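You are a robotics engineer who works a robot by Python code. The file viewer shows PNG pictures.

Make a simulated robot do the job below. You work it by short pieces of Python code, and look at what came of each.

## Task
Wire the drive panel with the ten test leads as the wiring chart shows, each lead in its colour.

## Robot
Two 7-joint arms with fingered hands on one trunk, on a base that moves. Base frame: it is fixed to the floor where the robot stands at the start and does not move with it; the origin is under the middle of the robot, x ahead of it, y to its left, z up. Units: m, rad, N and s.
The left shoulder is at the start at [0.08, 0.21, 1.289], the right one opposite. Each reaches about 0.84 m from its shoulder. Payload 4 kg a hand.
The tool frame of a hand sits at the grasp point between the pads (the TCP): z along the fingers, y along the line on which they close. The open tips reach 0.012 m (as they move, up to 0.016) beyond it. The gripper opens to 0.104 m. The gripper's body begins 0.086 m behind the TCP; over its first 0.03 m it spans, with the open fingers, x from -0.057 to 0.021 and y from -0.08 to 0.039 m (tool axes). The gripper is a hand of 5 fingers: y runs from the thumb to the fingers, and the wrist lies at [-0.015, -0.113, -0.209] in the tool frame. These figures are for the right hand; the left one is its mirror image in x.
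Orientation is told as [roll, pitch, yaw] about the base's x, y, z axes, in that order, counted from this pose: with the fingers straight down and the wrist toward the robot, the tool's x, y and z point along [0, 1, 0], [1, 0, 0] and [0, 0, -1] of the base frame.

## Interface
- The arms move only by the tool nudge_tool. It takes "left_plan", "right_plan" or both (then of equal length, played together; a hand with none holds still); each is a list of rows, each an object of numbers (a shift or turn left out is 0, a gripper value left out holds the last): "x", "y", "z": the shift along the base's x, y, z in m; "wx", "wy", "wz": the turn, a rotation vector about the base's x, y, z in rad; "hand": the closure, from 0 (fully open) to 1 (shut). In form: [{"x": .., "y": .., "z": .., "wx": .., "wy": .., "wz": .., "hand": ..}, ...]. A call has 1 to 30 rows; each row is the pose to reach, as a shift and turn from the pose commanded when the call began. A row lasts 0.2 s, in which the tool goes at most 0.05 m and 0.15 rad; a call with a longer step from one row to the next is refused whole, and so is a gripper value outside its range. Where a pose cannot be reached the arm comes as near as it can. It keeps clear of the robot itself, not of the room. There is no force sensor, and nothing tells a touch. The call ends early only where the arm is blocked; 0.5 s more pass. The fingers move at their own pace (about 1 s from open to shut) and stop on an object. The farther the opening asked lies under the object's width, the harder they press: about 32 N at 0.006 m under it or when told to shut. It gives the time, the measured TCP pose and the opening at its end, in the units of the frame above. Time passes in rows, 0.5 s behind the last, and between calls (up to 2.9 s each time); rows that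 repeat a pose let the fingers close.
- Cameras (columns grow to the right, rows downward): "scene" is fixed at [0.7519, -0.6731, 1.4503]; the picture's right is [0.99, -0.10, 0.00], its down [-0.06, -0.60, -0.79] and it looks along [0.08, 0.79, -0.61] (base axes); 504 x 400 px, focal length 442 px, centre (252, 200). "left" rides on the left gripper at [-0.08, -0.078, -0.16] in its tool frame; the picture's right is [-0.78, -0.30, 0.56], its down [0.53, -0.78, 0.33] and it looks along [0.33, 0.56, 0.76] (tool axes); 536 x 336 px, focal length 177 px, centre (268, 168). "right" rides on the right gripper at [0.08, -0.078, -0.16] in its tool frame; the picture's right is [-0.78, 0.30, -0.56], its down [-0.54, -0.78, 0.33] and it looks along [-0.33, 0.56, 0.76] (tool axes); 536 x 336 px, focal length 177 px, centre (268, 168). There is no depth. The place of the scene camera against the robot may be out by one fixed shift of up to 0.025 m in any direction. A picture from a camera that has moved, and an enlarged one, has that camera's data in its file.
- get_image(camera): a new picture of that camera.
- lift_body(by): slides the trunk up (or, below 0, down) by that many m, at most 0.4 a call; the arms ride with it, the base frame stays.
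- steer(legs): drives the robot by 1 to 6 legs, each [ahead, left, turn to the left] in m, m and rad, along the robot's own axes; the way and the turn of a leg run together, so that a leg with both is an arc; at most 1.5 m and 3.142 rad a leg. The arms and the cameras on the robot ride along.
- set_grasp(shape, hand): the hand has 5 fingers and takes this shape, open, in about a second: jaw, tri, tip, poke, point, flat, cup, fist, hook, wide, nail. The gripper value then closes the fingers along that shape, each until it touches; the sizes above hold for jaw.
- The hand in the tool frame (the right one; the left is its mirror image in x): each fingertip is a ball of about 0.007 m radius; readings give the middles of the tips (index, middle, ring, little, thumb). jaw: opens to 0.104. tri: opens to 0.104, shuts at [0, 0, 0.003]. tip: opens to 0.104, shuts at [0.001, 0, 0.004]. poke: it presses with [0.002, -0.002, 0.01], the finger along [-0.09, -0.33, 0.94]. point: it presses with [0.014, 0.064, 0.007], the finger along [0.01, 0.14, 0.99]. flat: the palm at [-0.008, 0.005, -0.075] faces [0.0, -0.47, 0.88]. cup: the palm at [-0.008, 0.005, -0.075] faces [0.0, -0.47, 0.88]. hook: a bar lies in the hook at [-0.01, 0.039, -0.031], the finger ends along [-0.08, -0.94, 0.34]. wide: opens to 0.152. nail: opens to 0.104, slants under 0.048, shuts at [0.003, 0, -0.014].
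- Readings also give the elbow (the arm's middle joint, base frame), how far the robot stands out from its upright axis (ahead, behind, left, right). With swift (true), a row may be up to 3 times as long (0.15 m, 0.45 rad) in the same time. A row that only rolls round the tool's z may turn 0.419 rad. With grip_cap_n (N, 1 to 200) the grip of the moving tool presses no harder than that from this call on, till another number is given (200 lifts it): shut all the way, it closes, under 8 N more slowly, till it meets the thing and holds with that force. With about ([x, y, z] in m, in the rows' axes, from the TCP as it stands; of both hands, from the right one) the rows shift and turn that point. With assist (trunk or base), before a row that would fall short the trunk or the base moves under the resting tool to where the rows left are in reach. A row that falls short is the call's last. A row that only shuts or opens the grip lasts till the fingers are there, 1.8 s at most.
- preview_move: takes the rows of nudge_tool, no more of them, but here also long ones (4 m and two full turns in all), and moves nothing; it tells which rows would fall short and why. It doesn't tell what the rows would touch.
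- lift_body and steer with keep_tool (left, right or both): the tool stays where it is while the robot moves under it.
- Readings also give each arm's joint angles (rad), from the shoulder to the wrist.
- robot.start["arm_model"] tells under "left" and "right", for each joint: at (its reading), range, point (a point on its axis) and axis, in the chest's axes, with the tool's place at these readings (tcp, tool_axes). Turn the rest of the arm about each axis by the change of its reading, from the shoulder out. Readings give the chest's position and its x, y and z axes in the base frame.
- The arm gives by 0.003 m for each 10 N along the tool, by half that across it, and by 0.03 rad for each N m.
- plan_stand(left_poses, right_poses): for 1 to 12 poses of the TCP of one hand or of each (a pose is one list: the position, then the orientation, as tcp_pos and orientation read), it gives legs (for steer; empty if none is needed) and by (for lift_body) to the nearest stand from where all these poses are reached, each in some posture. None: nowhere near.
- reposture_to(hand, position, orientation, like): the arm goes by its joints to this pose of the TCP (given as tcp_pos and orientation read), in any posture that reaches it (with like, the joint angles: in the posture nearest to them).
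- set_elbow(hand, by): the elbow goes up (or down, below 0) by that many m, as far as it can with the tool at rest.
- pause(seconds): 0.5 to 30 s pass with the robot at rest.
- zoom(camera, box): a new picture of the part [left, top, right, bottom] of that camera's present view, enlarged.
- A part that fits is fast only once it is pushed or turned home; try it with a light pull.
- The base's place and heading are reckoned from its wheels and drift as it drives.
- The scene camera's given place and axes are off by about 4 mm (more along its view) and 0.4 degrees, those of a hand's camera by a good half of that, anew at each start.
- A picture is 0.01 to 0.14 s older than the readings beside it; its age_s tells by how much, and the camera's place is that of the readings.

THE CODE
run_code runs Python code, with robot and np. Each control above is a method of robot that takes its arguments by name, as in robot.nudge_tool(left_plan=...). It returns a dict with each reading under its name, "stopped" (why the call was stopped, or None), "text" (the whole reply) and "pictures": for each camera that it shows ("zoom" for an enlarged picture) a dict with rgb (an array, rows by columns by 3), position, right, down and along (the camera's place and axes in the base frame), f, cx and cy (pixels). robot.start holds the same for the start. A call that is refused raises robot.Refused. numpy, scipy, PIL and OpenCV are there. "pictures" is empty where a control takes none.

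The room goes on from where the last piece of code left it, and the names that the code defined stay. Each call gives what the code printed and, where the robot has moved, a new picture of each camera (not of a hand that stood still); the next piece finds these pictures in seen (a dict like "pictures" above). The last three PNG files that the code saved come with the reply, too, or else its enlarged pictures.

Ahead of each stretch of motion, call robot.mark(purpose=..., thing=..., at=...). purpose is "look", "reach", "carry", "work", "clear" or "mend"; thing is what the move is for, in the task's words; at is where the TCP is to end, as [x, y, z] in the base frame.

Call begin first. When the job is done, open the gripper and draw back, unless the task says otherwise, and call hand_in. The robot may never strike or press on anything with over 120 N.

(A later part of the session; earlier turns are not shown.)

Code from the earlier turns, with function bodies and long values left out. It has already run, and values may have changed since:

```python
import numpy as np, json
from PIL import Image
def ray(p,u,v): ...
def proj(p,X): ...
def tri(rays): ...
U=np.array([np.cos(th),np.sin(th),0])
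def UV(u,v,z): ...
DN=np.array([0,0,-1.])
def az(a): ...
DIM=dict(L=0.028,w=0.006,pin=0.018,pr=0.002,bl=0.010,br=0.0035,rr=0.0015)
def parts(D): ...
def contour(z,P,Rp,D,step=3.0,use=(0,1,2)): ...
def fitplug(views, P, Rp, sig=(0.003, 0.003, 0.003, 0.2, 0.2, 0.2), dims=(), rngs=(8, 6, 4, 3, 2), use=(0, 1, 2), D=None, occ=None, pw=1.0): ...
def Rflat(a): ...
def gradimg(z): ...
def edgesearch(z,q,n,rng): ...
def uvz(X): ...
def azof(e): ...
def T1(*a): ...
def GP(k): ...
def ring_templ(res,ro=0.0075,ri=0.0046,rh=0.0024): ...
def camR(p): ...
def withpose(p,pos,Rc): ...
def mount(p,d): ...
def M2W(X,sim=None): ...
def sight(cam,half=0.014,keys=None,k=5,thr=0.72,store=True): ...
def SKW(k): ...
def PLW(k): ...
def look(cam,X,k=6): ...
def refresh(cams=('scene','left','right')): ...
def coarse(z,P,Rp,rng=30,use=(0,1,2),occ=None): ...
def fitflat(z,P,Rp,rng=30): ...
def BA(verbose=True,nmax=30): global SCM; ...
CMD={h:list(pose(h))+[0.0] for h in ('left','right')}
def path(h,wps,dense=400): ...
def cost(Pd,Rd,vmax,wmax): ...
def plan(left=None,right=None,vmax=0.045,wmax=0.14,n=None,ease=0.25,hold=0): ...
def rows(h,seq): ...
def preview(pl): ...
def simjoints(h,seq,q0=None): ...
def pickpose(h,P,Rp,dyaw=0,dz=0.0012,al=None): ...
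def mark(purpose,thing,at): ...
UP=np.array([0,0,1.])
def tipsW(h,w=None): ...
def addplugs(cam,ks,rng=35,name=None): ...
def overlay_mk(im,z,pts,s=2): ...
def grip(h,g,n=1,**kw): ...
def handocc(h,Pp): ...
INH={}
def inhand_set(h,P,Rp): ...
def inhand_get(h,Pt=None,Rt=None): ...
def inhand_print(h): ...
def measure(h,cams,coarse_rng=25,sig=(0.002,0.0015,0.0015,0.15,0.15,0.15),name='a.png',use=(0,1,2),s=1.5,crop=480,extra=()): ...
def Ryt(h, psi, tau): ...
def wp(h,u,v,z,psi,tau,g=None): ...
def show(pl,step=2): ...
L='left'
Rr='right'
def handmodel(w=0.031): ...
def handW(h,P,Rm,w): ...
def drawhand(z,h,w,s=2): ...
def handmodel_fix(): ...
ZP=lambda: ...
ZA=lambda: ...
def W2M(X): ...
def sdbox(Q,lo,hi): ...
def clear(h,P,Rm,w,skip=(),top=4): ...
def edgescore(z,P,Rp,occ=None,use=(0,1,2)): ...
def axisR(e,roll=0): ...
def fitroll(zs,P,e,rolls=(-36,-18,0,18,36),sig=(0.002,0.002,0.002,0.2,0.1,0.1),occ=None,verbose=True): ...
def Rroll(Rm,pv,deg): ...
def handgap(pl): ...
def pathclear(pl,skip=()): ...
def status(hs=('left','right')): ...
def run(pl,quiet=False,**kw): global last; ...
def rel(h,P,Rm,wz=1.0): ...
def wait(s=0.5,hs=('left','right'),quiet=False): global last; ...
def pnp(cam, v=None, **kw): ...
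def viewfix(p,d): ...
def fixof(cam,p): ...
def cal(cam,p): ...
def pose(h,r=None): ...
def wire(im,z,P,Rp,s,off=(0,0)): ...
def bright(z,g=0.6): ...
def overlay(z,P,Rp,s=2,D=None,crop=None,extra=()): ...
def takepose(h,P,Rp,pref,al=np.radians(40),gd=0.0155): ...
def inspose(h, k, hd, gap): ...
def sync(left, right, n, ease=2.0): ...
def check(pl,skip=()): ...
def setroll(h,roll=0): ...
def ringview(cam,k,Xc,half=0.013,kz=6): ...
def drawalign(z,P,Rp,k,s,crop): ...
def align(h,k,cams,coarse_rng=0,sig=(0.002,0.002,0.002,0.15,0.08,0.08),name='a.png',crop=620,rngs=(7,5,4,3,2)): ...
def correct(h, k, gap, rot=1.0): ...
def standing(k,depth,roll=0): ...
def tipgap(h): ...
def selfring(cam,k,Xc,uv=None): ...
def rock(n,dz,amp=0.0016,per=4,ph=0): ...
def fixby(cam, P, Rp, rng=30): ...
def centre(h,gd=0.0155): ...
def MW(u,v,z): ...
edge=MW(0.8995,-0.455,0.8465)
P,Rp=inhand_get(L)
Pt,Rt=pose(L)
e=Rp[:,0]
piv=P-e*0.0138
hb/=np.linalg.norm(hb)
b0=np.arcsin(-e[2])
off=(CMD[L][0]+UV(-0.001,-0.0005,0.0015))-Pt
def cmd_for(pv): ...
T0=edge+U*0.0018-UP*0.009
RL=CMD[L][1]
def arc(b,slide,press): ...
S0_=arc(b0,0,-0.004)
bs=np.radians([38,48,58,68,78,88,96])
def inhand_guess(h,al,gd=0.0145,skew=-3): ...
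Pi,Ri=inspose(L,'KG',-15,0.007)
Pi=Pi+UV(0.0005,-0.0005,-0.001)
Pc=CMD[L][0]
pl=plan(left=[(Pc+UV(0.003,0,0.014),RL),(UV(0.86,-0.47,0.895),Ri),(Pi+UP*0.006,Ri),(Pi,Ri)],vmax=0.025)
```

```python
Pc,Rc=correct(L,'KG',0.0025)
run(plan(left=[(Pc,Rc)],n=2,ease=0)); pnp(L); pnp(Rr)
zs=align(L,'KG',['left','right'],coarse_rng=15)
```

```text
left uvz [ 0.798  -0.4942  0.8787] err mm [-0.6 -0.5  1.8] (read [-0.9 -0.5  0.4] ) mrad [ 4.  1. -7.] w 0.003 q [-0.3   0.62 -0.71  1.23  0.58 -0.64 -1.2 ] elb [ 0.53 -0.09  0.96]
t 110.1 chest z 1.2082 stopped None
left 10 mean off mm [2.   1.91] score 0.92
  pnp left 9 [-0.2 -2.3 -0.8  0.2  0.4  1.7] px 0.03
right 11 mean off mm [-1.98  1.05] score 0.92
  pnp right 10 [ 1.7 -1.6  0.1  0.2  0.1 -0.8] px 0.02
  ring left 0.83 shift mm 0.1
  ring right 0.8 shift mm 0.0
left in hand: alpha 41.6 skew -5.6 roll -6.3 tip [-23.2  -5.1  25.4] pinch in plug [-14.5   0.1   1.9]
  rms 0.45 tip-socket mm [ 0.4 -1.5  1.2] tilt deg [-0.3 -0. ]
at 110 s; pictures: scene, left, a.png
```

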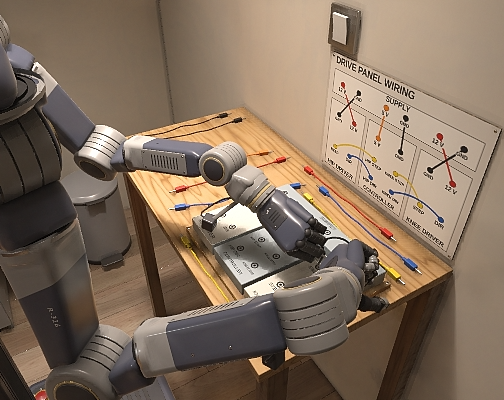

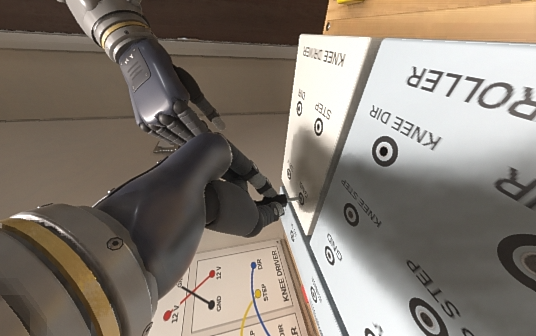

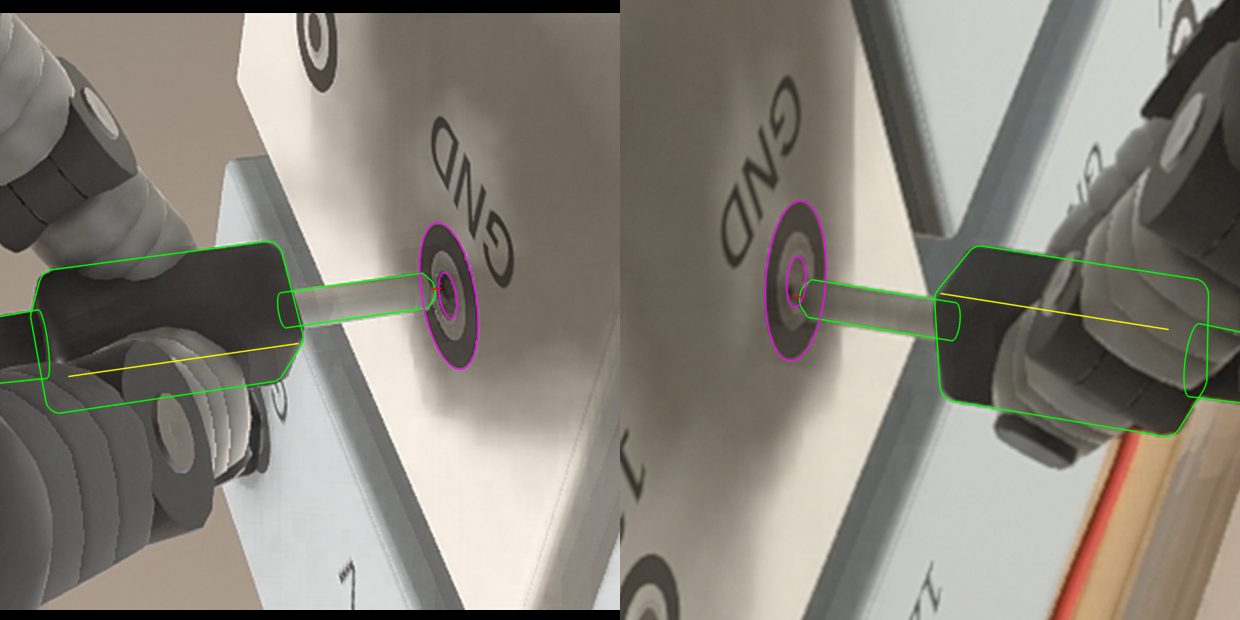

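```python
Pc,Rc=correct(L,'KG',0.0015,rot=0); mark('work','black test lead',Pc-UP*0.0115)
run({L:[(Pc-UP*d,Rc,1.0) for d in (0,0,0.003,0.006,0.009,0.0115)]}); pnp(L); print(tipgap(L))
def depthfit(k,cams,h=None,name='a.png',d0=None,rolls=(0,),verbose=True):
    # depth of a plug standing in socket k, by a search over depth and roll
    Xc=SKW(k)+UP*0.018; zs=[ringview(c,k,Xc)[0] for c in cams]; best=None
    for ro in rolls:
        for d in np.arange(0.0,0.0175,0.0007):
            P,Rp=standing(k,d,ro); occ=handocc(h,P) if h else None
            sc=np.mean([edgescore(z,P,Rp,occ,use=(0,2)) for z in zs])
            if best is None or sc>best[0]: best=(sc,d,ro)
    P,Rp=standing(k,best[1],best[2]); occ=handocc(h,P) if h else None
    P,Rp,_,e=fitplug(zs,P,Rp,sig=(0.001,0.0007,0.0007,0.2,0.03,0.03),rngs=(5,4,3,2),occ=occ,use=(0,2))
    dep=DIM['pin']-(P[2]-SKW(k)[2]); print('  depth mm %.1f'%(dep*1000),'lateral',np.round(1000*uvz(P-SKW(k))[:2],1),'tilt',np.round(np.degrees(uvz(Rp[:,0])[:2]),1),'face az %.0f'%(azof(Rp[:,1])%90),'score %.2f'%best[0])
    if h: inhand_set(h,P,Rp)
    ims=[]
    for z in zs:
        px=z['f']/np.linalg.norm(P-z['position'])/1000; px=max(px,np.linalg.norm(proj(z,P+UP*0.01)-proj(z,P))/10); ims.append(drawalign(z,P,Rp,k,float(np.clip(8.5/px,1,3)),560))
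    Image.fromarray(np.hstack(ims)).save(name); return dep,P,Rp
def rollnow(h):
    Rp=inhand_get(h)[1]; y=axisR(DN).T@Rp[:,1]; return (np.degrees(np.arctan2(y[2],y[1]))+45)%90-45
dep,P,Rp=depthfit('KG',['left','right'],L,rolls=(rollnow(L),)); inhand_print(L)
```

```text
left uvz [ 0.7959 -0.4917  0.8703] err mm [-2.3  0.5  4.6] (read [ 0.2 -0.4  2.9] ) mrad [ 4. -4. -6.] w 0.003 q [-0.3   0.61 -0.71  1.22  0.59 -0.62 -1.23] elb [ 0.53 -0.08  0.95]
t 111.9 chest z 1.2077 stopped None
left 10 mean off mm [0.54 1.66] score 0.91
  pnp left 9 [ 0.8 -1.9 -0.5 -1.4  1.5  0.4] px 0.04
(16.9, [-0.001, 0.007, 0.0039], [-0.0005, -0.0099, 0.0028], 0.003)
  depth mm 5.3 lateral [-0.2  0.6] tilt [ 0.8 -1.2] face az 70 score 0.34
left in hand: alpha 42.7 skew -4.9 roll -4.5 tip [-21.7  -4.5  24.9] pinch in plug [-13.8  -0.6  -1.6]
at 112 s; pictures: scene, left, a.png
```

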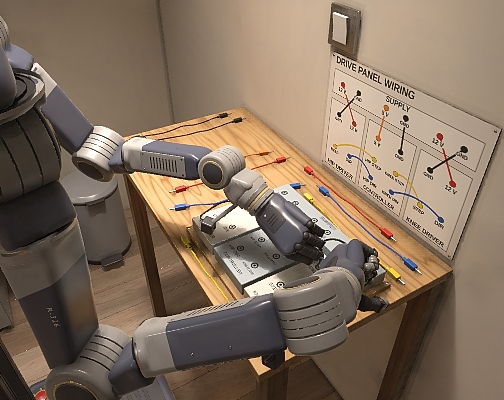

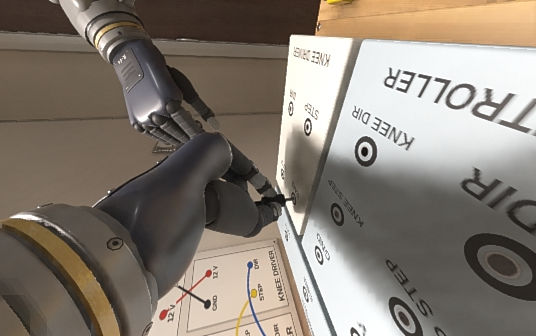

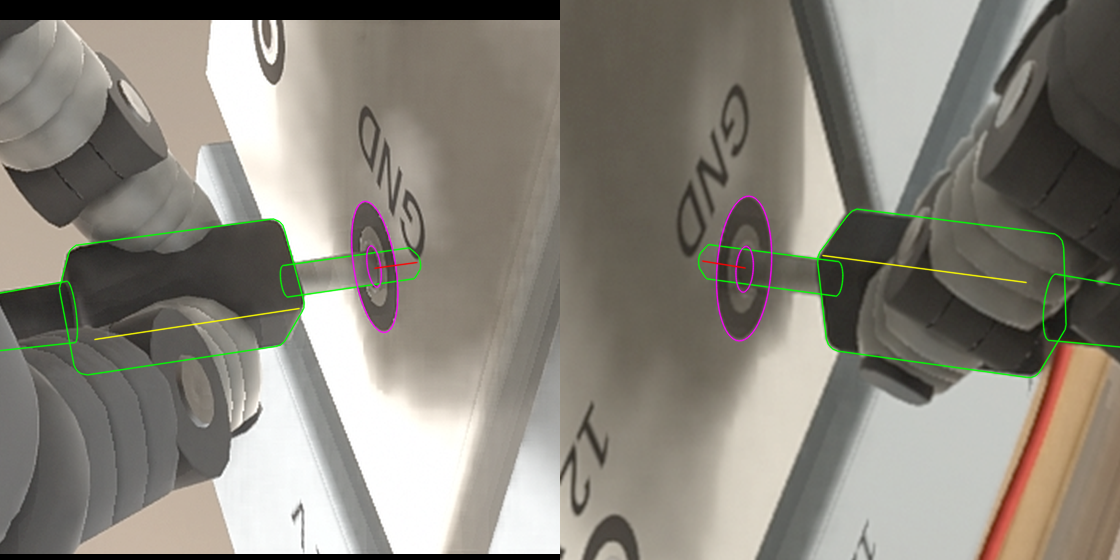

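```python
d=centre(L,0.0312)-UP*0.002; print(np.round(1000*uvz(d),1))
Pc=CMD[L][0]; Pb=Pc+UP*0.0045+d*[1,1,0]+UP*(d[2]+0.002-0.0045+0.0025); print(uvz(Pb))
run({L:[(Pc+UP*0.002,Rc,0.82),(Pc+(Pb-Pc)*0.6,Rc,0.82),(Pb,Rc,0.82),(Pb,Rc,0.88),(Pb,Rc,1.0)]},grip_cap_n=7); print(tipgap(L)); pnp(L)
dep,P,Rp=depthfit('KG',['left','right'],L,rolls=(rollnow(L),)); inhand_print(L)
```

```text
[ 1.5  0.6 15.3]
[ 0.7998 -0.4917  0.8854]
left uvz [ 0.7982 -0.4914  0.8875] err mm [-1.6  0.3  2.1] (read [-0.6 -0.2  0. ] ) mrad [ 4.  0. -6.] w 0.0082 q [-0.3   0.62 -0.71  1.25  0.57 -0.67 -1.2 ] elb [ 0.53 -0.08  0.96]
t 113.8 chest z 1.2076 stopped None
(23.9, [-0.0007, 0.0117, 0.0039], [0.0005, -0.0121, 0.0028], 0.0082)
left 10 mean off mm [1.65 2.17] score 0.94
  pnp left 10 [-0.4 -2.4 -0.6 -0.3  0.7  0.1] px 0.02
  depth mm 17.6 lateral [-0.1  0.2] tilt [ 0.2 -0.8] face az 74 score 0.15
left in hand: alpha 42.3 skew -5.0 roll -0.9 tip [-43.9  -6.7  44. ] pinch in plug [-43.8  -1.2  -0.6]
at 114 s; pictures: scene, left, a.png
```

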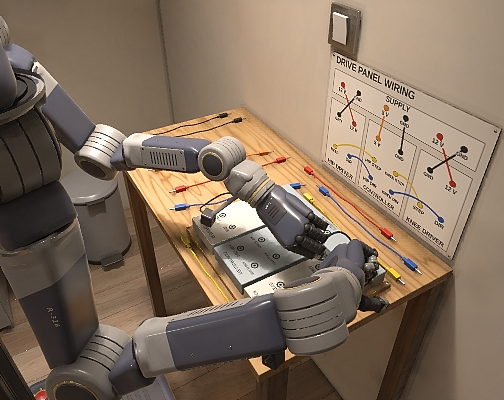

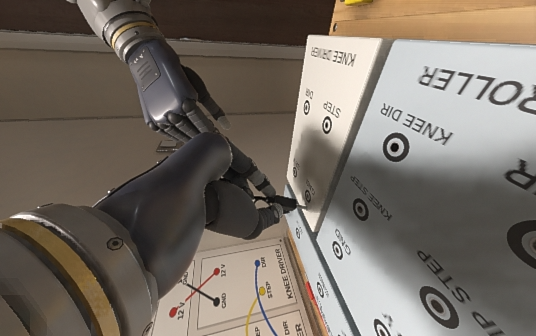

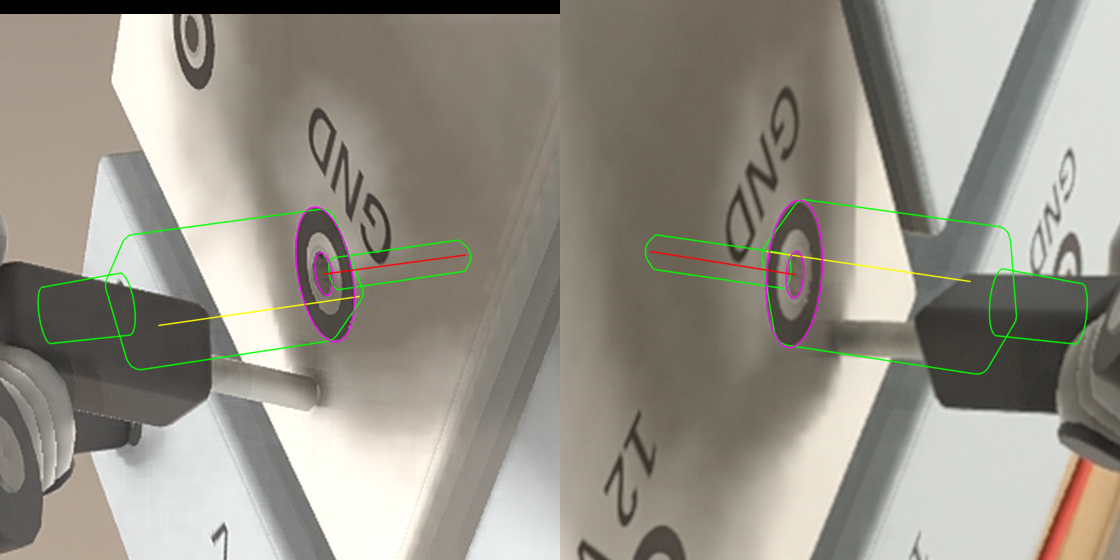

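```python
wait(0.6,[L]); print(tipgap(L)); pnp(L); pnp(Rr)
Xc=SKW('KG')+UV(0.005,0,0.025); z1=look('left',Xc,5); z2=look('right',Xc,6)
Image.fromarray(overlay(z1,None,None)).save('a.png');Image.fromarray(overlay(z2,None,None)).save('b.png'); Image.fromarray(overlay(look('right',Xc+UV(0.02,0,0.03),2.5),None,None)).save('c.png')
```

```text
left uvz [ 0.7981 -0.4914  0.8876] err mm [-1.7  0.3  2.2] (read [-0.6 -0.1 -0.2] ) mrad [ 4.  0. -6.] w 0.0081 q [-0.3   0.62 -0.71  1.25  0.57 -0.67 -1.2 ] elb [ 0.53 -0.08  0.96]
t 114.5 chest z 1.2076 stopped None
(21.1, [-0.0013, 0.0103, 0.004], [-0.0002, -0.0107, 0.003], 0.0081)
left 10 mean off mm [1.79 2.1 ] score 0.94
  pnp left 10 [-0.3 -2.4 -0.8 -0.3  0.8 -0.3] px 0.03
right 12 mean off mm [-2.    1.06] score 0.92
  pnp right 12 [ 1.7 -1.7  0.2  0.1  0.3 -0.9] px 0.02
at 115 s; pictures: scene, a.png, b.png, c.png
```

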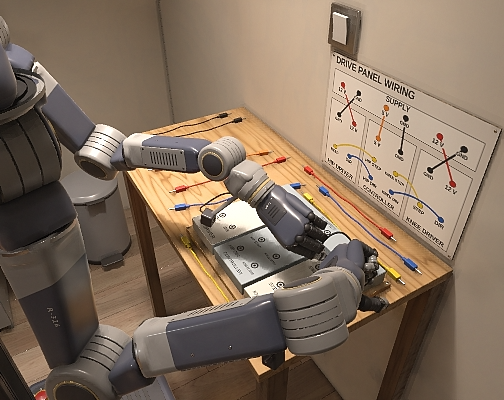

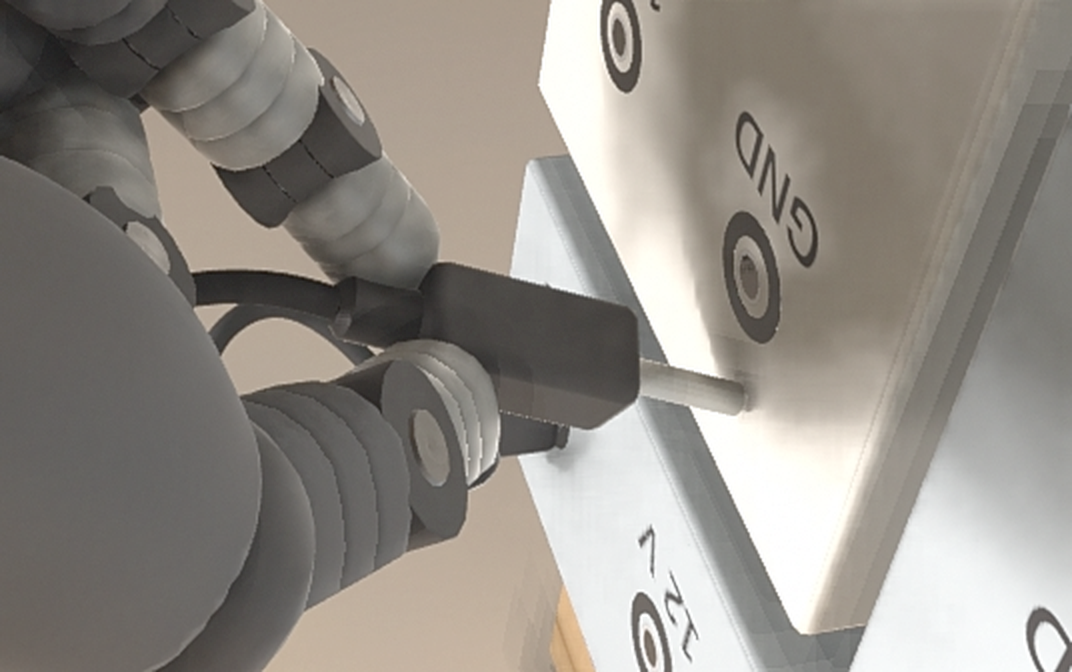

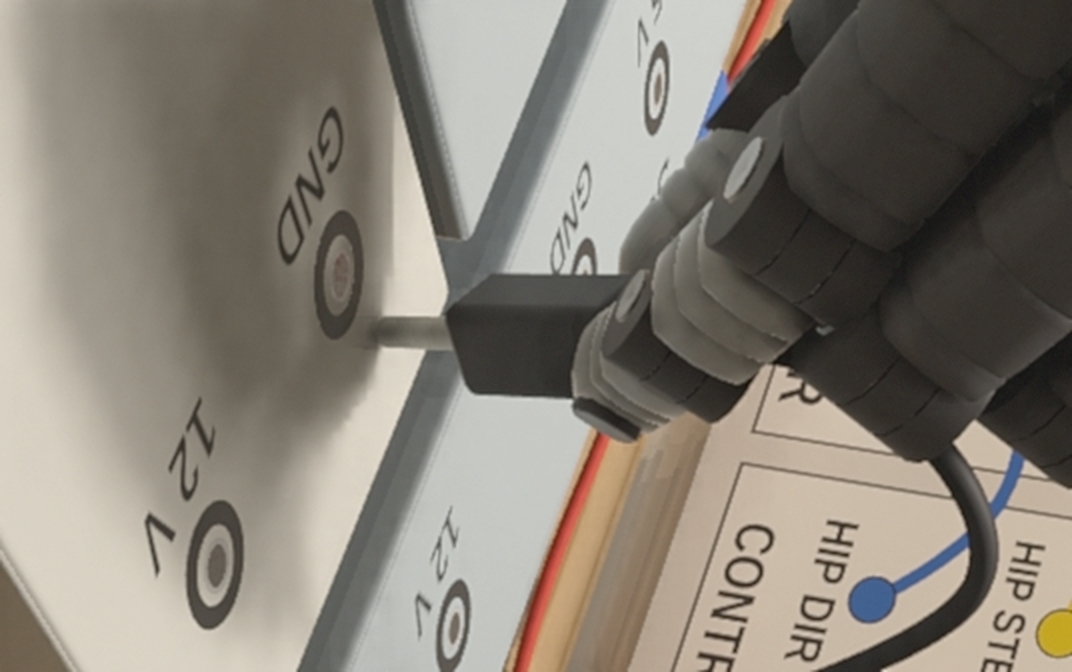

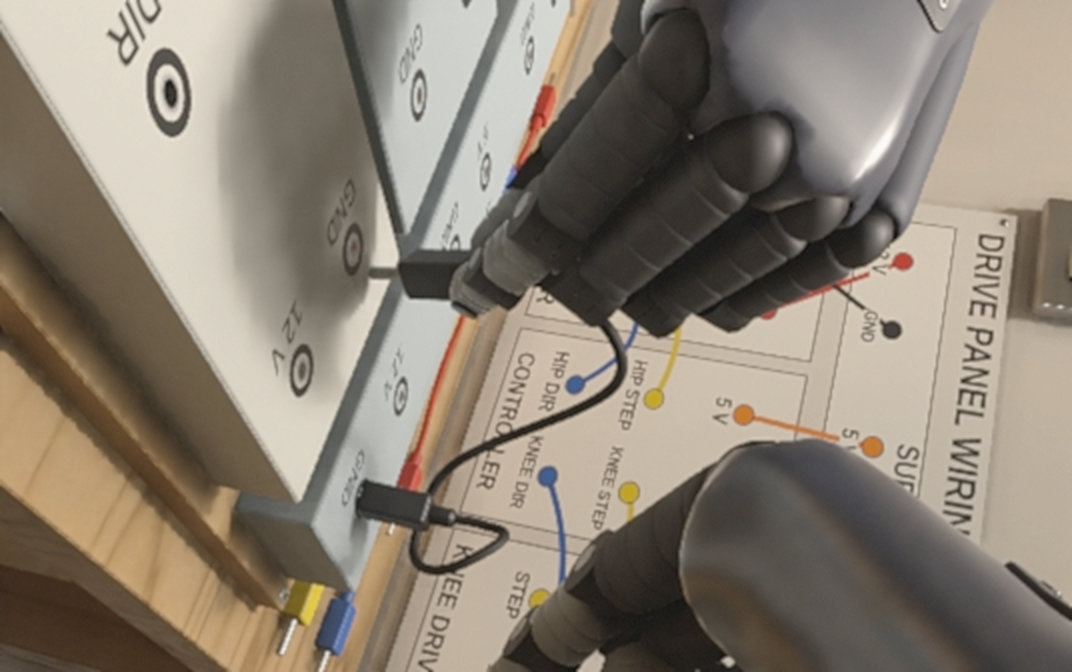

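```python
tip,e1=tri([ray(z1,748/2,399/2),ray(z2,376/2,331/2)]); b0,e2=tri([ray(z1,625/2,373/2),ray(z2,462/2,333/2)]); print(uvz(tip-SKW('KG')),np.round(e1,4),np.round(e2,4),np.linalg.norm(tip-b0))
e=(tip-b0)/np.linalg.norm(tip-b0); inhand_set(L,tip-e*0.0163,axisR(e)); setroll(L,0)
zs=align(L,'KG',['left','right'],sig=(0.002,0.002,0.002,0.3,0.15,0.15),rngs=(9,7,5,4,3,2))
```

```text
[ 0.015   0.0052 -0.0005] [0. 0.] [0.0006 0.0006] 0.015527640279154532
  ring left 0.91 shift mm 0.0
  ring right 0.87 shift mm 0.0
left in hand: alpha 58.6 skew -18.9 roll -12.2 tip [-21.4 -13.8  41.3] pinch in plug [-28.8  -0.6   2.2]
  rms 0.47 tip-socket mm [14.9  5.2  0.1] tilt deg [18.5  8.7]
at 115 s; pictures: a.png
```

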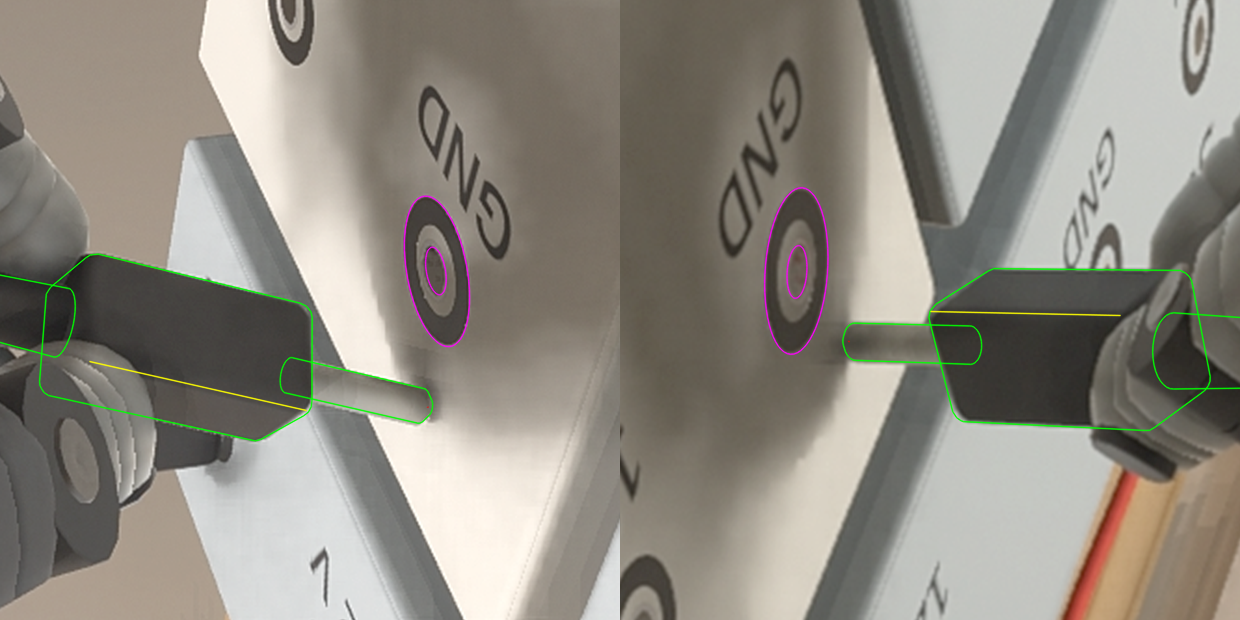

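```python
Pc,Rc=correct(L,'KG',0.004); print(clear(L,Pc-UP*0.02,Rc,0.006))
pl=plan(left=[(CMD[L][0]+UP*0.005,CMD[L][1]),(Pc,Rc)],vmax=0.01,wmax=0.09); check(pl)
mark('mend','black test lead',Pc)
run(pl); pnp(L); print(tipgap(L))
zs=align(L,'KG',['left','right'],coarse_rng=30,sig=(0.002,0.002,0.002,0.2,0.15,0.15))
```

```text
[(16.2, 'blocks', 'thumb tip'), (23.8, 'blocks', 'index tip'), (25.6, 'blocks', 'thumb prox'), (38.4, 'blocks', 'index mid')]
left min margin 1.12 max err 0.0 max dq 0.1
hand gap 0.059
left tightest ((34.9, 'blocks', 'thumb tip'), 0)
tcp dist [0.148 0.148 0.149]
left max step 0.004 0.082
['every row is in reach']
left uvz [ 0.7998 -0.489   0.8945] err mm [-0.3  0.8  1.5] (read [-0.2  0.5 -0.2] ) mrad [-0. -3.  1.] w 0.0081 q [-0.26  0.68 -0.62  1.17  0.97 -0.76 -1.25] elb [ 0.55 -0.08  0.96]
t 116.1 chest z 1.2083 stopped None
left 10 mean off mm [0.42 2.53] score 0.92
  pnp left 9 [-0.8 -2.4  0.3 -0.4  0.4 -1.7] px 0.02
(21.1, [-0.0013, 0.0103, 0.004], [-0.0002, -0.0107, 0.003], 0.0081)
  ring left 0.91 shift mm 0.06
  ring right 0.92 shift mm 0.09
left in hand: alpha 56.8 skew -18.9 roll -10.7 tip [-22.3 -13.7  40.7] pinch in plug [-28.7  -0.7   2.5]
  rms 0.28 tip-socket mm [-0.   0.7  4.4] tilt deg [-1.2  0.3]
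at 116 s; pictures: scene, left, a.png
```

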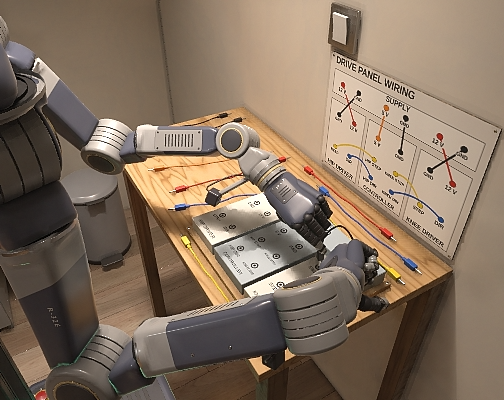

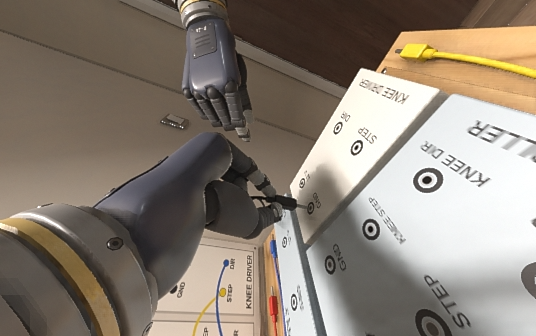

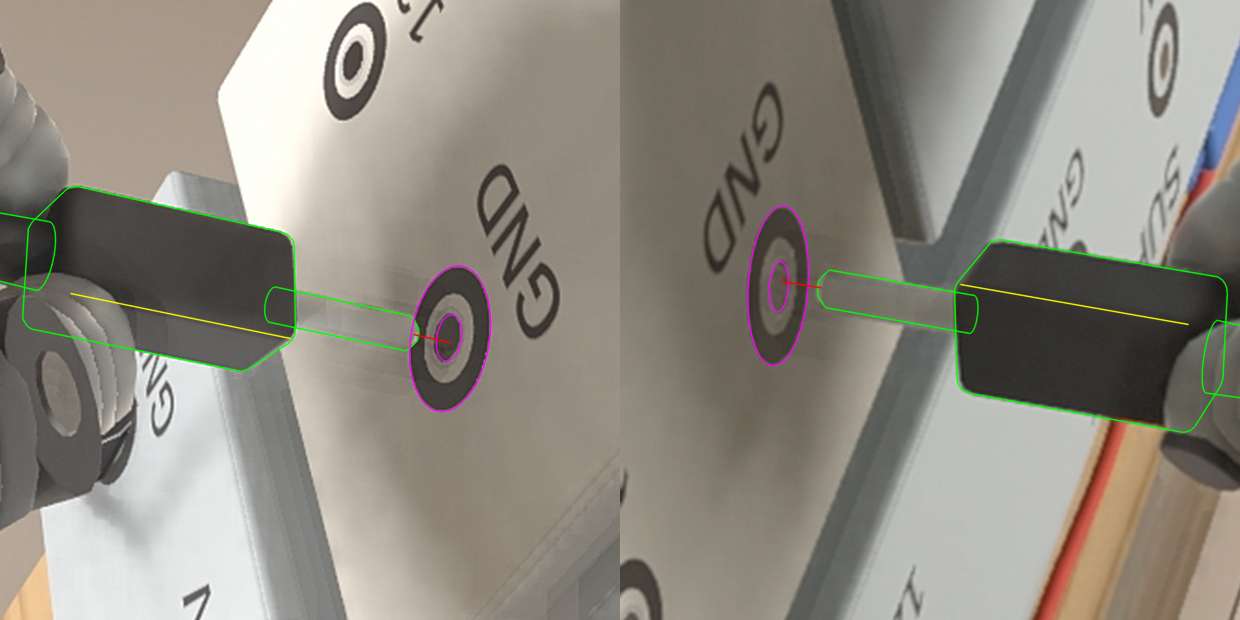

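```python
Pc,Rc=correct(L,'KG',0.002,rot=0); mark('work','black test lead',Pc-UP*0.018)
seq=[(Pc-UP*d,Rc,1.0) for d in (0,0.003,0.006,0.008)]; P1=Pc-UP*0.008
seq+=[(P1+d,Rc,1.0) for d in rock(7,0.009,amp=0.0013)]
run({L:seq},grip_cap_n=8); pnp(L); print(tipgap(L))
dep,P,Rp=depthfit('KG',['left','right'],L,rolls=(rollnow(L),)); inhand_print(L)
```

```text
!! t: 118.7
left_tcp_pos: [0.9317, -0.1222, 0.8861]
left_orientation: [0.571, -0.344, -1.355]
left_gripper_width: 0.0094
left_shape: tip
left_fingertips: [[0.0, 0.0136, 0.0044], [0.007, -0.002, -0.0584], [0.0245, -0.0036, -0.065], [0.0373, -0.0062, -0.0706], [-0.0007, -0.0077, 0.0003]]
left_joint angles: [-0.267, 0.67, -0.62, 1.138, 1.007, -0.721, -1.306]
left_elbow: [0.5296, 0.1482, 0.9653]
right_tcp_pos: [0.9789, -0.2582, 0.9268]
right_orientation: [-0.924, 0.0, 1.731]
right_gripper_width: 0.031
right_shape: tip
right_fingertips: [[-0.0006, 0.022, 0.004], [-0.0082, -0.0052, -0.0474], [-0.0248, -0.0068, -0.0548], [-0.0357, -0.0076, -0.0619], [0.0, -0.0232, 0.0039]]
right_joint angles: [1.264, 0.353, -0.588, 1.714, 1.134, -1.419, -2.112]
right_elbow: [0.5778, -0.349, 0.92]
left joints allow a turn about the tool's z of: [2.269, -3.665]
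trunk travel left (down, up): [-0.584, 0.256]
robot x, y, heading: [0.3704, -0.1157, 0.422]
stands out: [0.536, 0.27, 0.288, 0.507]
chest position: [0.3731, -0.1166, 1.2093]
chest axes: [[0.9131, 0.4076, -0.0006], [-0.4076, 0.9131, 0.0007], [0.0009, -0.0004, 1.0]]
left uvz [ 0.8008 -0.4912  0.8866] err mm [ 0.7 -0.8 13. ] (read [ 0.8 -1.1 12.5] ) mrad [-11. -20.   0.] w 0.0094 q [-0.27  0.67 -0.62  1.14  1.01 -0.72 -1.31] elb [ 0.54 -0.08  0.97]
t 118.7 chest z 1.2093 stopped None
left 9 mean off mm [0.51 2.21] score 0.93
  pnp left 9 [-0.8 -1.9  0.3 -1.5  0.1  0.7] px 0.04
(21.7, [0.0, 0.0136, 0.0044], [-0.0007, -0.0077, 0.0003], 0.0094)
  depth mm 1.1 lateral [-1.  -0.8] tilt [-0.4 -0.6] face az 77 score 0.10
left in hand: alpha 57.0 skew -19.1 roll -1.6 tip [-23.5 -13.4  37.2] pinch in plug [-28.6  -1.7   0.5]
at 119 s; pictures: scene, left, a.png
```

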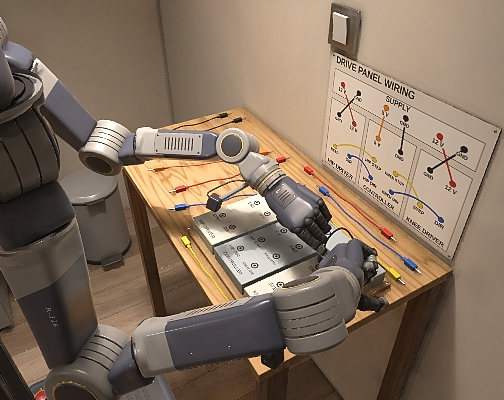

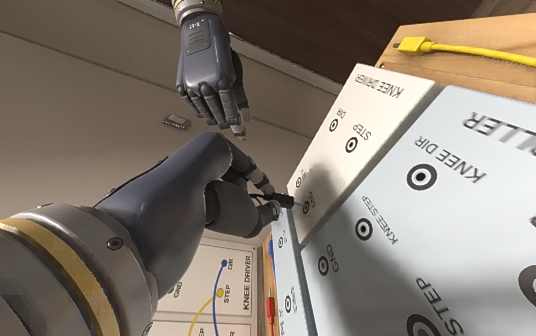

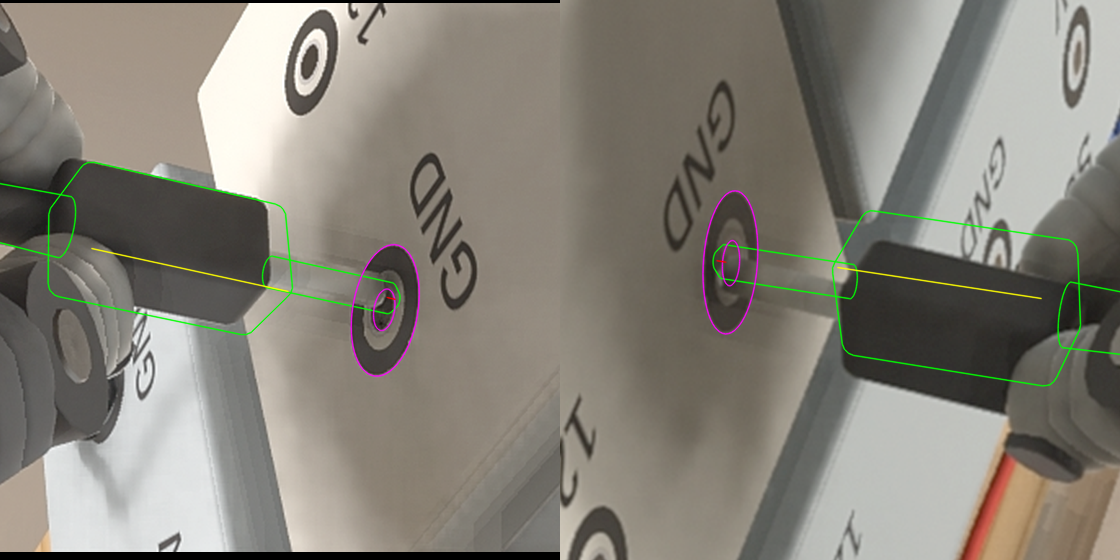

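```python
Pc=CMD[L][0]; mark('mend','black test lead',Pc+UP*0.0165)
run({L:[(Pc+UP*d,Rc,1.0) for d in (0.008,0.014,0.0165)]},grip_cap_n=7); pnp(L); print(tipgap(L))
INH[L]=(np.array([-0.0223,-0.0137,0.0407])-INH[L][1][:,0]*0.0163,INH[L][1]); setroll(L,-10)
zs=align(L,'KG',['left','right'],coarse_rng=30,sig=(0.002,0.002,0.002,0.2,0.15,0.15))
```

```text
left uvz [ 0.7986 -0.4893  0.892 ] err mm [-1.5  1.1  1.9] (read [-0.5  1.   0.2] ) mrad [ 0. -5.  0.] w 0.0066 q [-0.26  0.68 -0.62  1.16  0.97 -0.76 -1.26] elb [ 0.55 -0.08  0.96]
t 119.8 chest z 1.2103 stopped None
left 9 mean off mm [0.16 2.51] score 0.93
  pnp left 9 [-0.  -2.5 -0.1 -0.4  0.8 -1.3] px 0.04
(20.3, [-0.0005, 0.0103, 0.0036], [-0.0011, -0.01, 0.003], 0.0066)
  ring left 0.85 shift mm 0.06
  ring right 0.82 shift mm 1.44
left in hand: alpha 56.2 skew -18.5 roll -6.2 tip [-22.7 -12.9  41. ] pinch in plug [-29.1  -1.1   2.9]
  rms 0.29 tip-socket mm [-0.8 -0.9  1.4] tilt deg [-1.7  0. ]
at 120 s; pictures: scene, left, a.png
```

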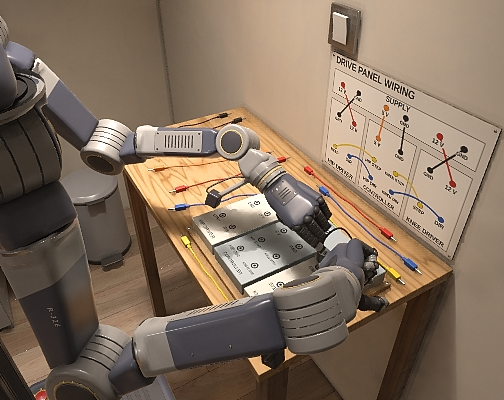

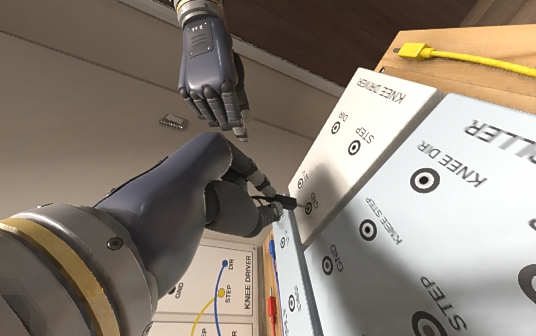

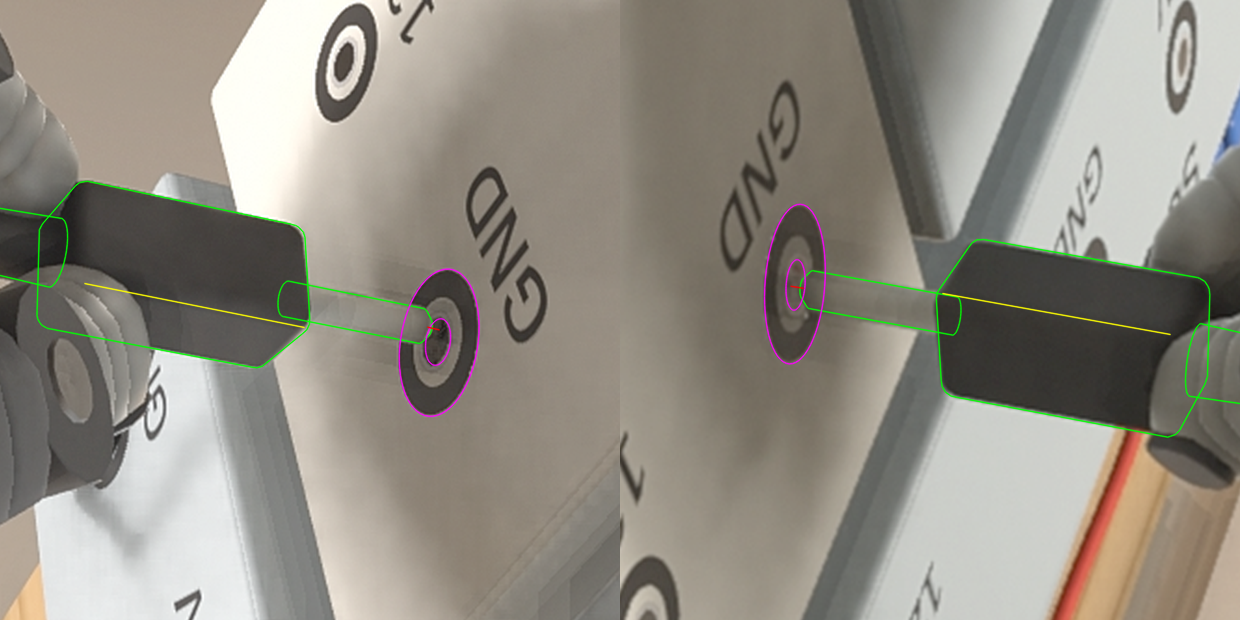

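```python
import inspect
refresh(); pnp(L); pnp(Rr)
zs=align(L,'KG',[L,Rr])
status([L,Rr]); print(DIM)
```

```text
left 9 mean off mm [ 0.01 -0.01] score 0.93
  pnp left 9 [-0.  -2.5 -0.  -0.   1.1 -1.3] px 0.03
right 12 mean off mm [-1.77 -2.82] score 0.9
  pnp right 12 [ 0.8 -0.7  1.2  0.4  0.7 -0.3] px 0.03
  ring left 0.84 shift mm 0.06
  ring right 0.82 shift mm 0.0
left in hand: alpha 56.0 skew -18.4 roll -6.2 tip [-22.7 -12.8  41. ] pinch in plug [-29.1  -1.1   3.1]
  rms 0.3 tip-socket mm [-0.9 -1.   1.5] tilt deg [-2.  0.]
left uvz [ 0.7975 -0.4916  0.8919] err mm [-2.6 -1.2  1.8] (read [-0.5  1.   0.2] ) mrad [ 0. -4. -1.] w 0.0066 q [-0.26  0.68 -0.62  1.16  0.97 -0.76 -1.26] elb [ 0.55 -0.08  0.96]
right uvz [ 0.7874 -0.6365  0.9274] err mm [-2.6 -1.5  2.4] (read [-1.6 -0.4  1.9] ) mrad [2. 0. 3.] w 0.031 q [ 1.26  0.35 -0.59  1.72  1.13 -1.42 -2.11] elb [ 0.39 -0.55  0.92]
t 119.8 chest z 1.2103 stopped None
{'L': 0.0253, 'w': 0.0059, 'pin': 0.0163, 'pr': 0.0018, 'bl': 0.009, 'br': 0.0034, 'rr': 0.0015}
at 120 s; pictures: a.png
```

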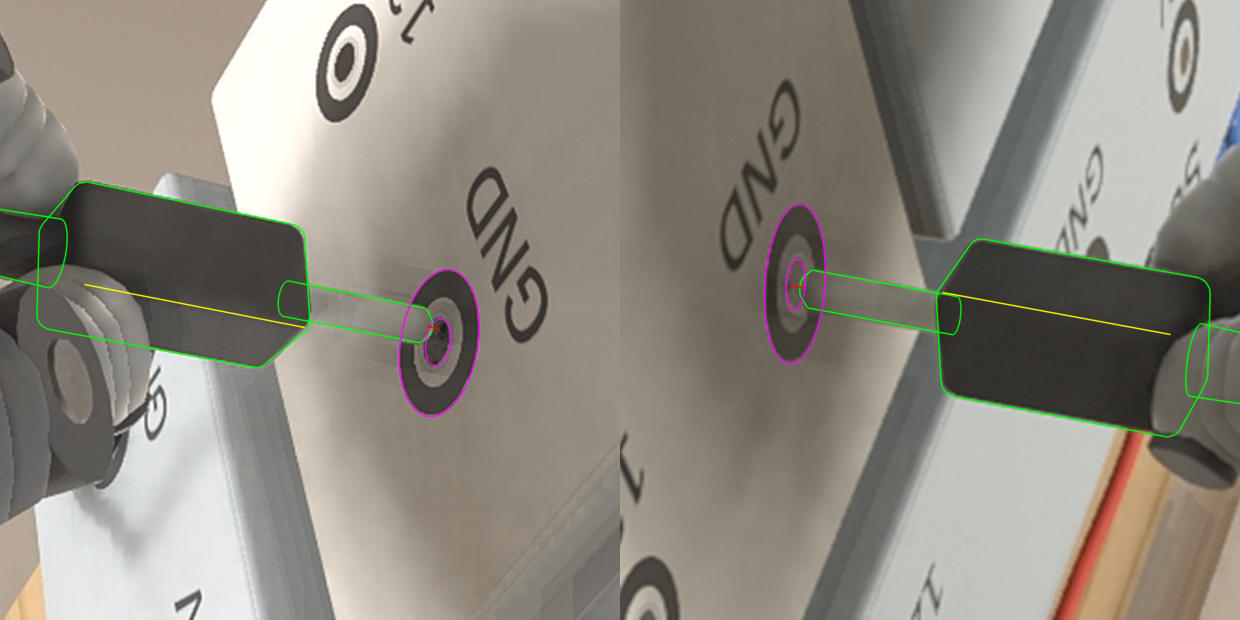

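```python
Pn,Rn=correct(L,'KG',0.0003,rot=1.0)
Pn=Pn+UV(0,0.0002,0)
mark('carry','black lead plug to GND of right motor',Pn)
g=CMD[L][2]
run({L:[(Pn+UP*0.0008,Rn,g),(Pn,Rn,g)]})
pnp(L); pnp(Rr)
zs=align(L,'KG',[L,Rr])
```

```text
left uvz [ 0.7976 -0.4875  0.891 ] err mm [-1.7  1.7  2.2] (read [-1.1  0.   1.3] ) mrad [2. 3. 1.] w 0.0061 q [-0.26  0.66 -0.63  1.18  0.95 -0.74 -1.27] elb [ 0.54 -0.08  0.96]
t 120.7 chest z 1.2103 stopped None
left 10 mean off mm [-1.    2.54] score 0.9
  pnp left 8 [ 0.6 -2.5  0.2 -0.4 -0.7 -2.3] px 0.03
right 12 mean off mm [-1.75 -2.85] score 0.9
  pnp right 12 [ 0.7 -0.9  1.3  0.1  0.7 -0.3] px 0.03
  ring left 0.76 shift mm 0.06
  ring right 0.85 shift mm 0.09
left in hand: alpha 56.0 skew -20.4 roll -7.1 tip [-22.7 -14.5  40.7] pinch in plug [-28.8  -1.2   2.5]
  rms 0.3 tip-socket mm [0.4 2.4 0.5] tilt deg [0.1 2.1]
at 121 s; pictures: scene, a.png
```

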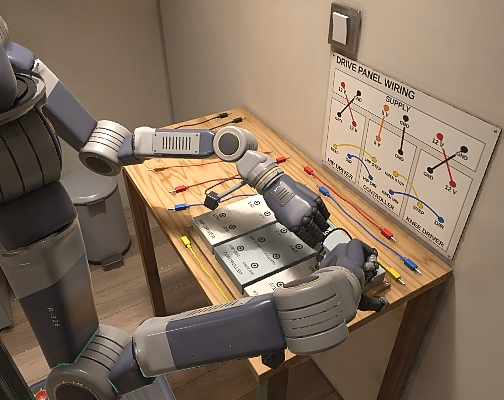

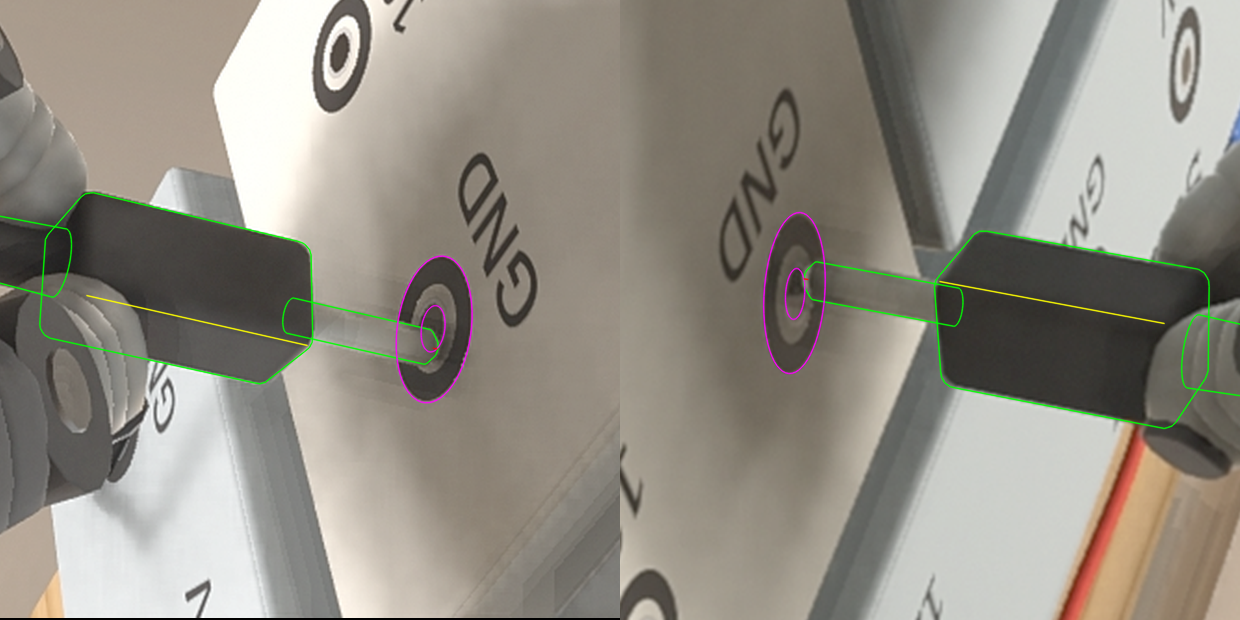

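```python
Pn=CMD[L][0]+UV(-0.0003,-0.0016,0.0008); Rn=CMD[L][1]
mark('carry','black lead plug to GND of right motor',Pn)
g=CMD[L][2]
run({L:[(Pn,Rn,g)]})
pnp(L); pnp(Rr)
zs=align(L,'KG',[L,Rr]); print(tipgap(L))
```

```text
left uvz [ 0.7982 -0.491   0.8917] err mm [-0.8 -0.2  2.1] (read [-0.6 -1.5 -0.6] ) mrad [ 1.  3. -1.] w 0.0061 q [-0.27  0.67 -0.63  1.18  0.95 -0.74 -1.26] elb [ 0.54 -0.08  0.96]
t 121.2 chest z 1.2103 stopped None
left 9 mean off mm [1.06 1.66] score 0.92
  pnp left 8 [-0.8 -1.8 -0.3  0.1 -0.6 -0.5] px 0.02
right 12 mean off mm [0.02 0.02] score 0.9
  pnp right 11 [ 0.7 -0.8  1.3  0.2  0.7 -0.2] px 0.03
  ring left 0.79 shift mm 0.06
  ring right 0.8 shift mm 0.0
left in hand: alpha 56.1 skew -20.9 roll -7.6 tip [-22.8 -14.9  40.8] pinch in plug [-29.   -1.3   2.4]
  rms 0.28 tip-socket mm [-0.   0.4  0.5] tilt deg [0.4 2.6]
(19.7, [-0.0018, 0.0096, 0.0045], [0.0004, -0.01, 0.0035], 0.0061)
at 121 s; pictures: scene, a.png
```

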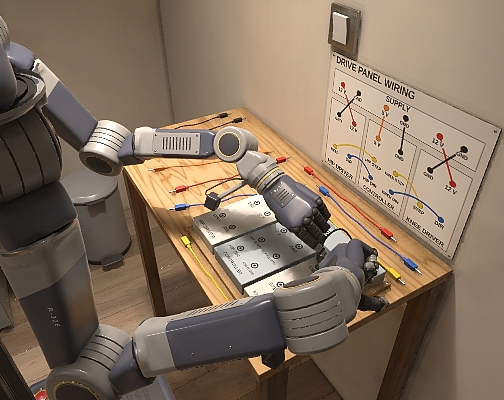

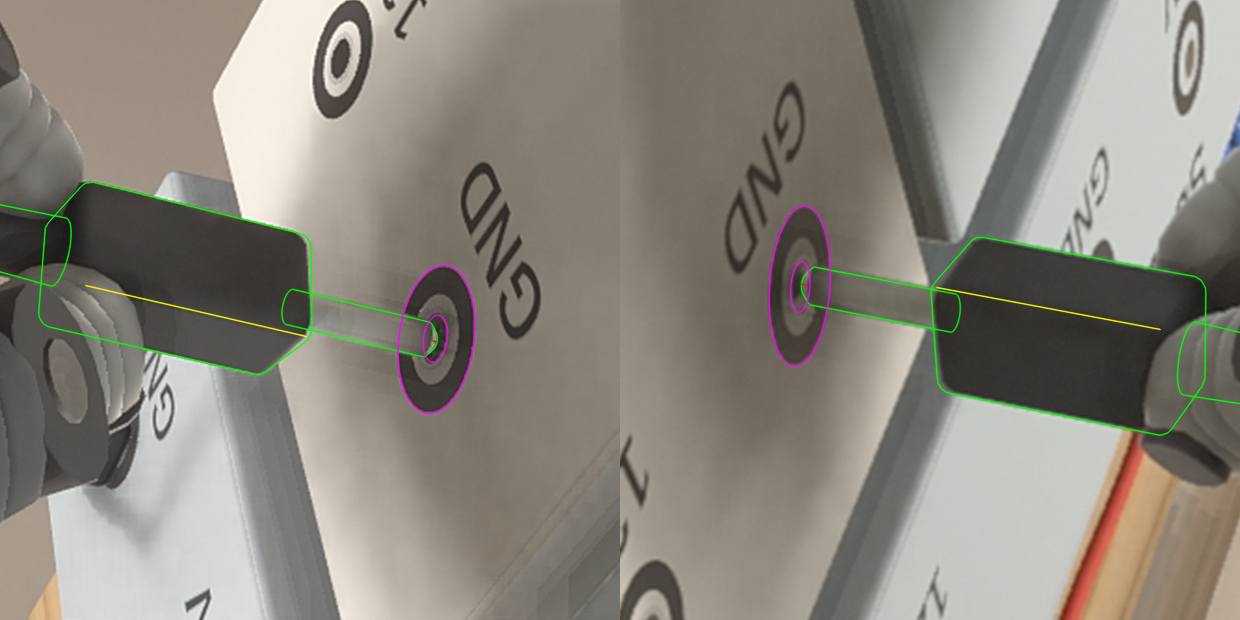

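```python
P0=CMD[L][0].copy(); Rn=CMD[L][1]
mark('work','black lead plug into GND of right motor',P0-UP*0.0045)
g=CMD[L][2]
run({L:[(P0+UV(0,0,-0.002),Rn,g),(P0+UV(0,0.0004,-0.0045),Rn,g)]})
pnp(L); pnp(Rr)
zs=align(L,'KG',[L,Rr]); print(tipgap(L))
```

```text
left uvz [ 0.7978 -0.4899  0.8885] err mm [-1.2  0.5  3.4] (read [ 0.9 -0.6  1.3] ) mrad [1. 2. 0.] w 0.0061 q [-0.27  0.66 -0.63  1.17  0.96 -0.73 -1.28] elb [ 0.54 -0.08  0.96]
t 122.1 chest z 1.2103 stopped None
left 9 mean off mm [1.04 2.  ] score 0.92
  pnp left 9 [-0.  -2.3 -0.7 -0.5  1.2 -1.8] px 0.03
right 12 mean off mm [-1.76 -2.63] score 0.9
  pnp right 11 [ 0.8 -0.8  1.2  0.3  0.5 -0.2] px 0.03
  ring left 0.79 shift mm 0.06
  ring right 0.82 shift mm 0.0
left in hand: alpha 56.4 skew -20.2 roll -7.6 tip [-22.6 -14.2  40.9] pinch in plug [-28.7  -1.3   2.4]
  rms 0.24 tip-socket mm [ 0.2 -0.  -2.9] tilt deg [0.5 1.8]
(19.7, [-0.0018, 0.0096, 0.0045], [0.0004, -0.01, 0.0035], 0.0061)
at 122 s; pictures: scene, left, a.png
```

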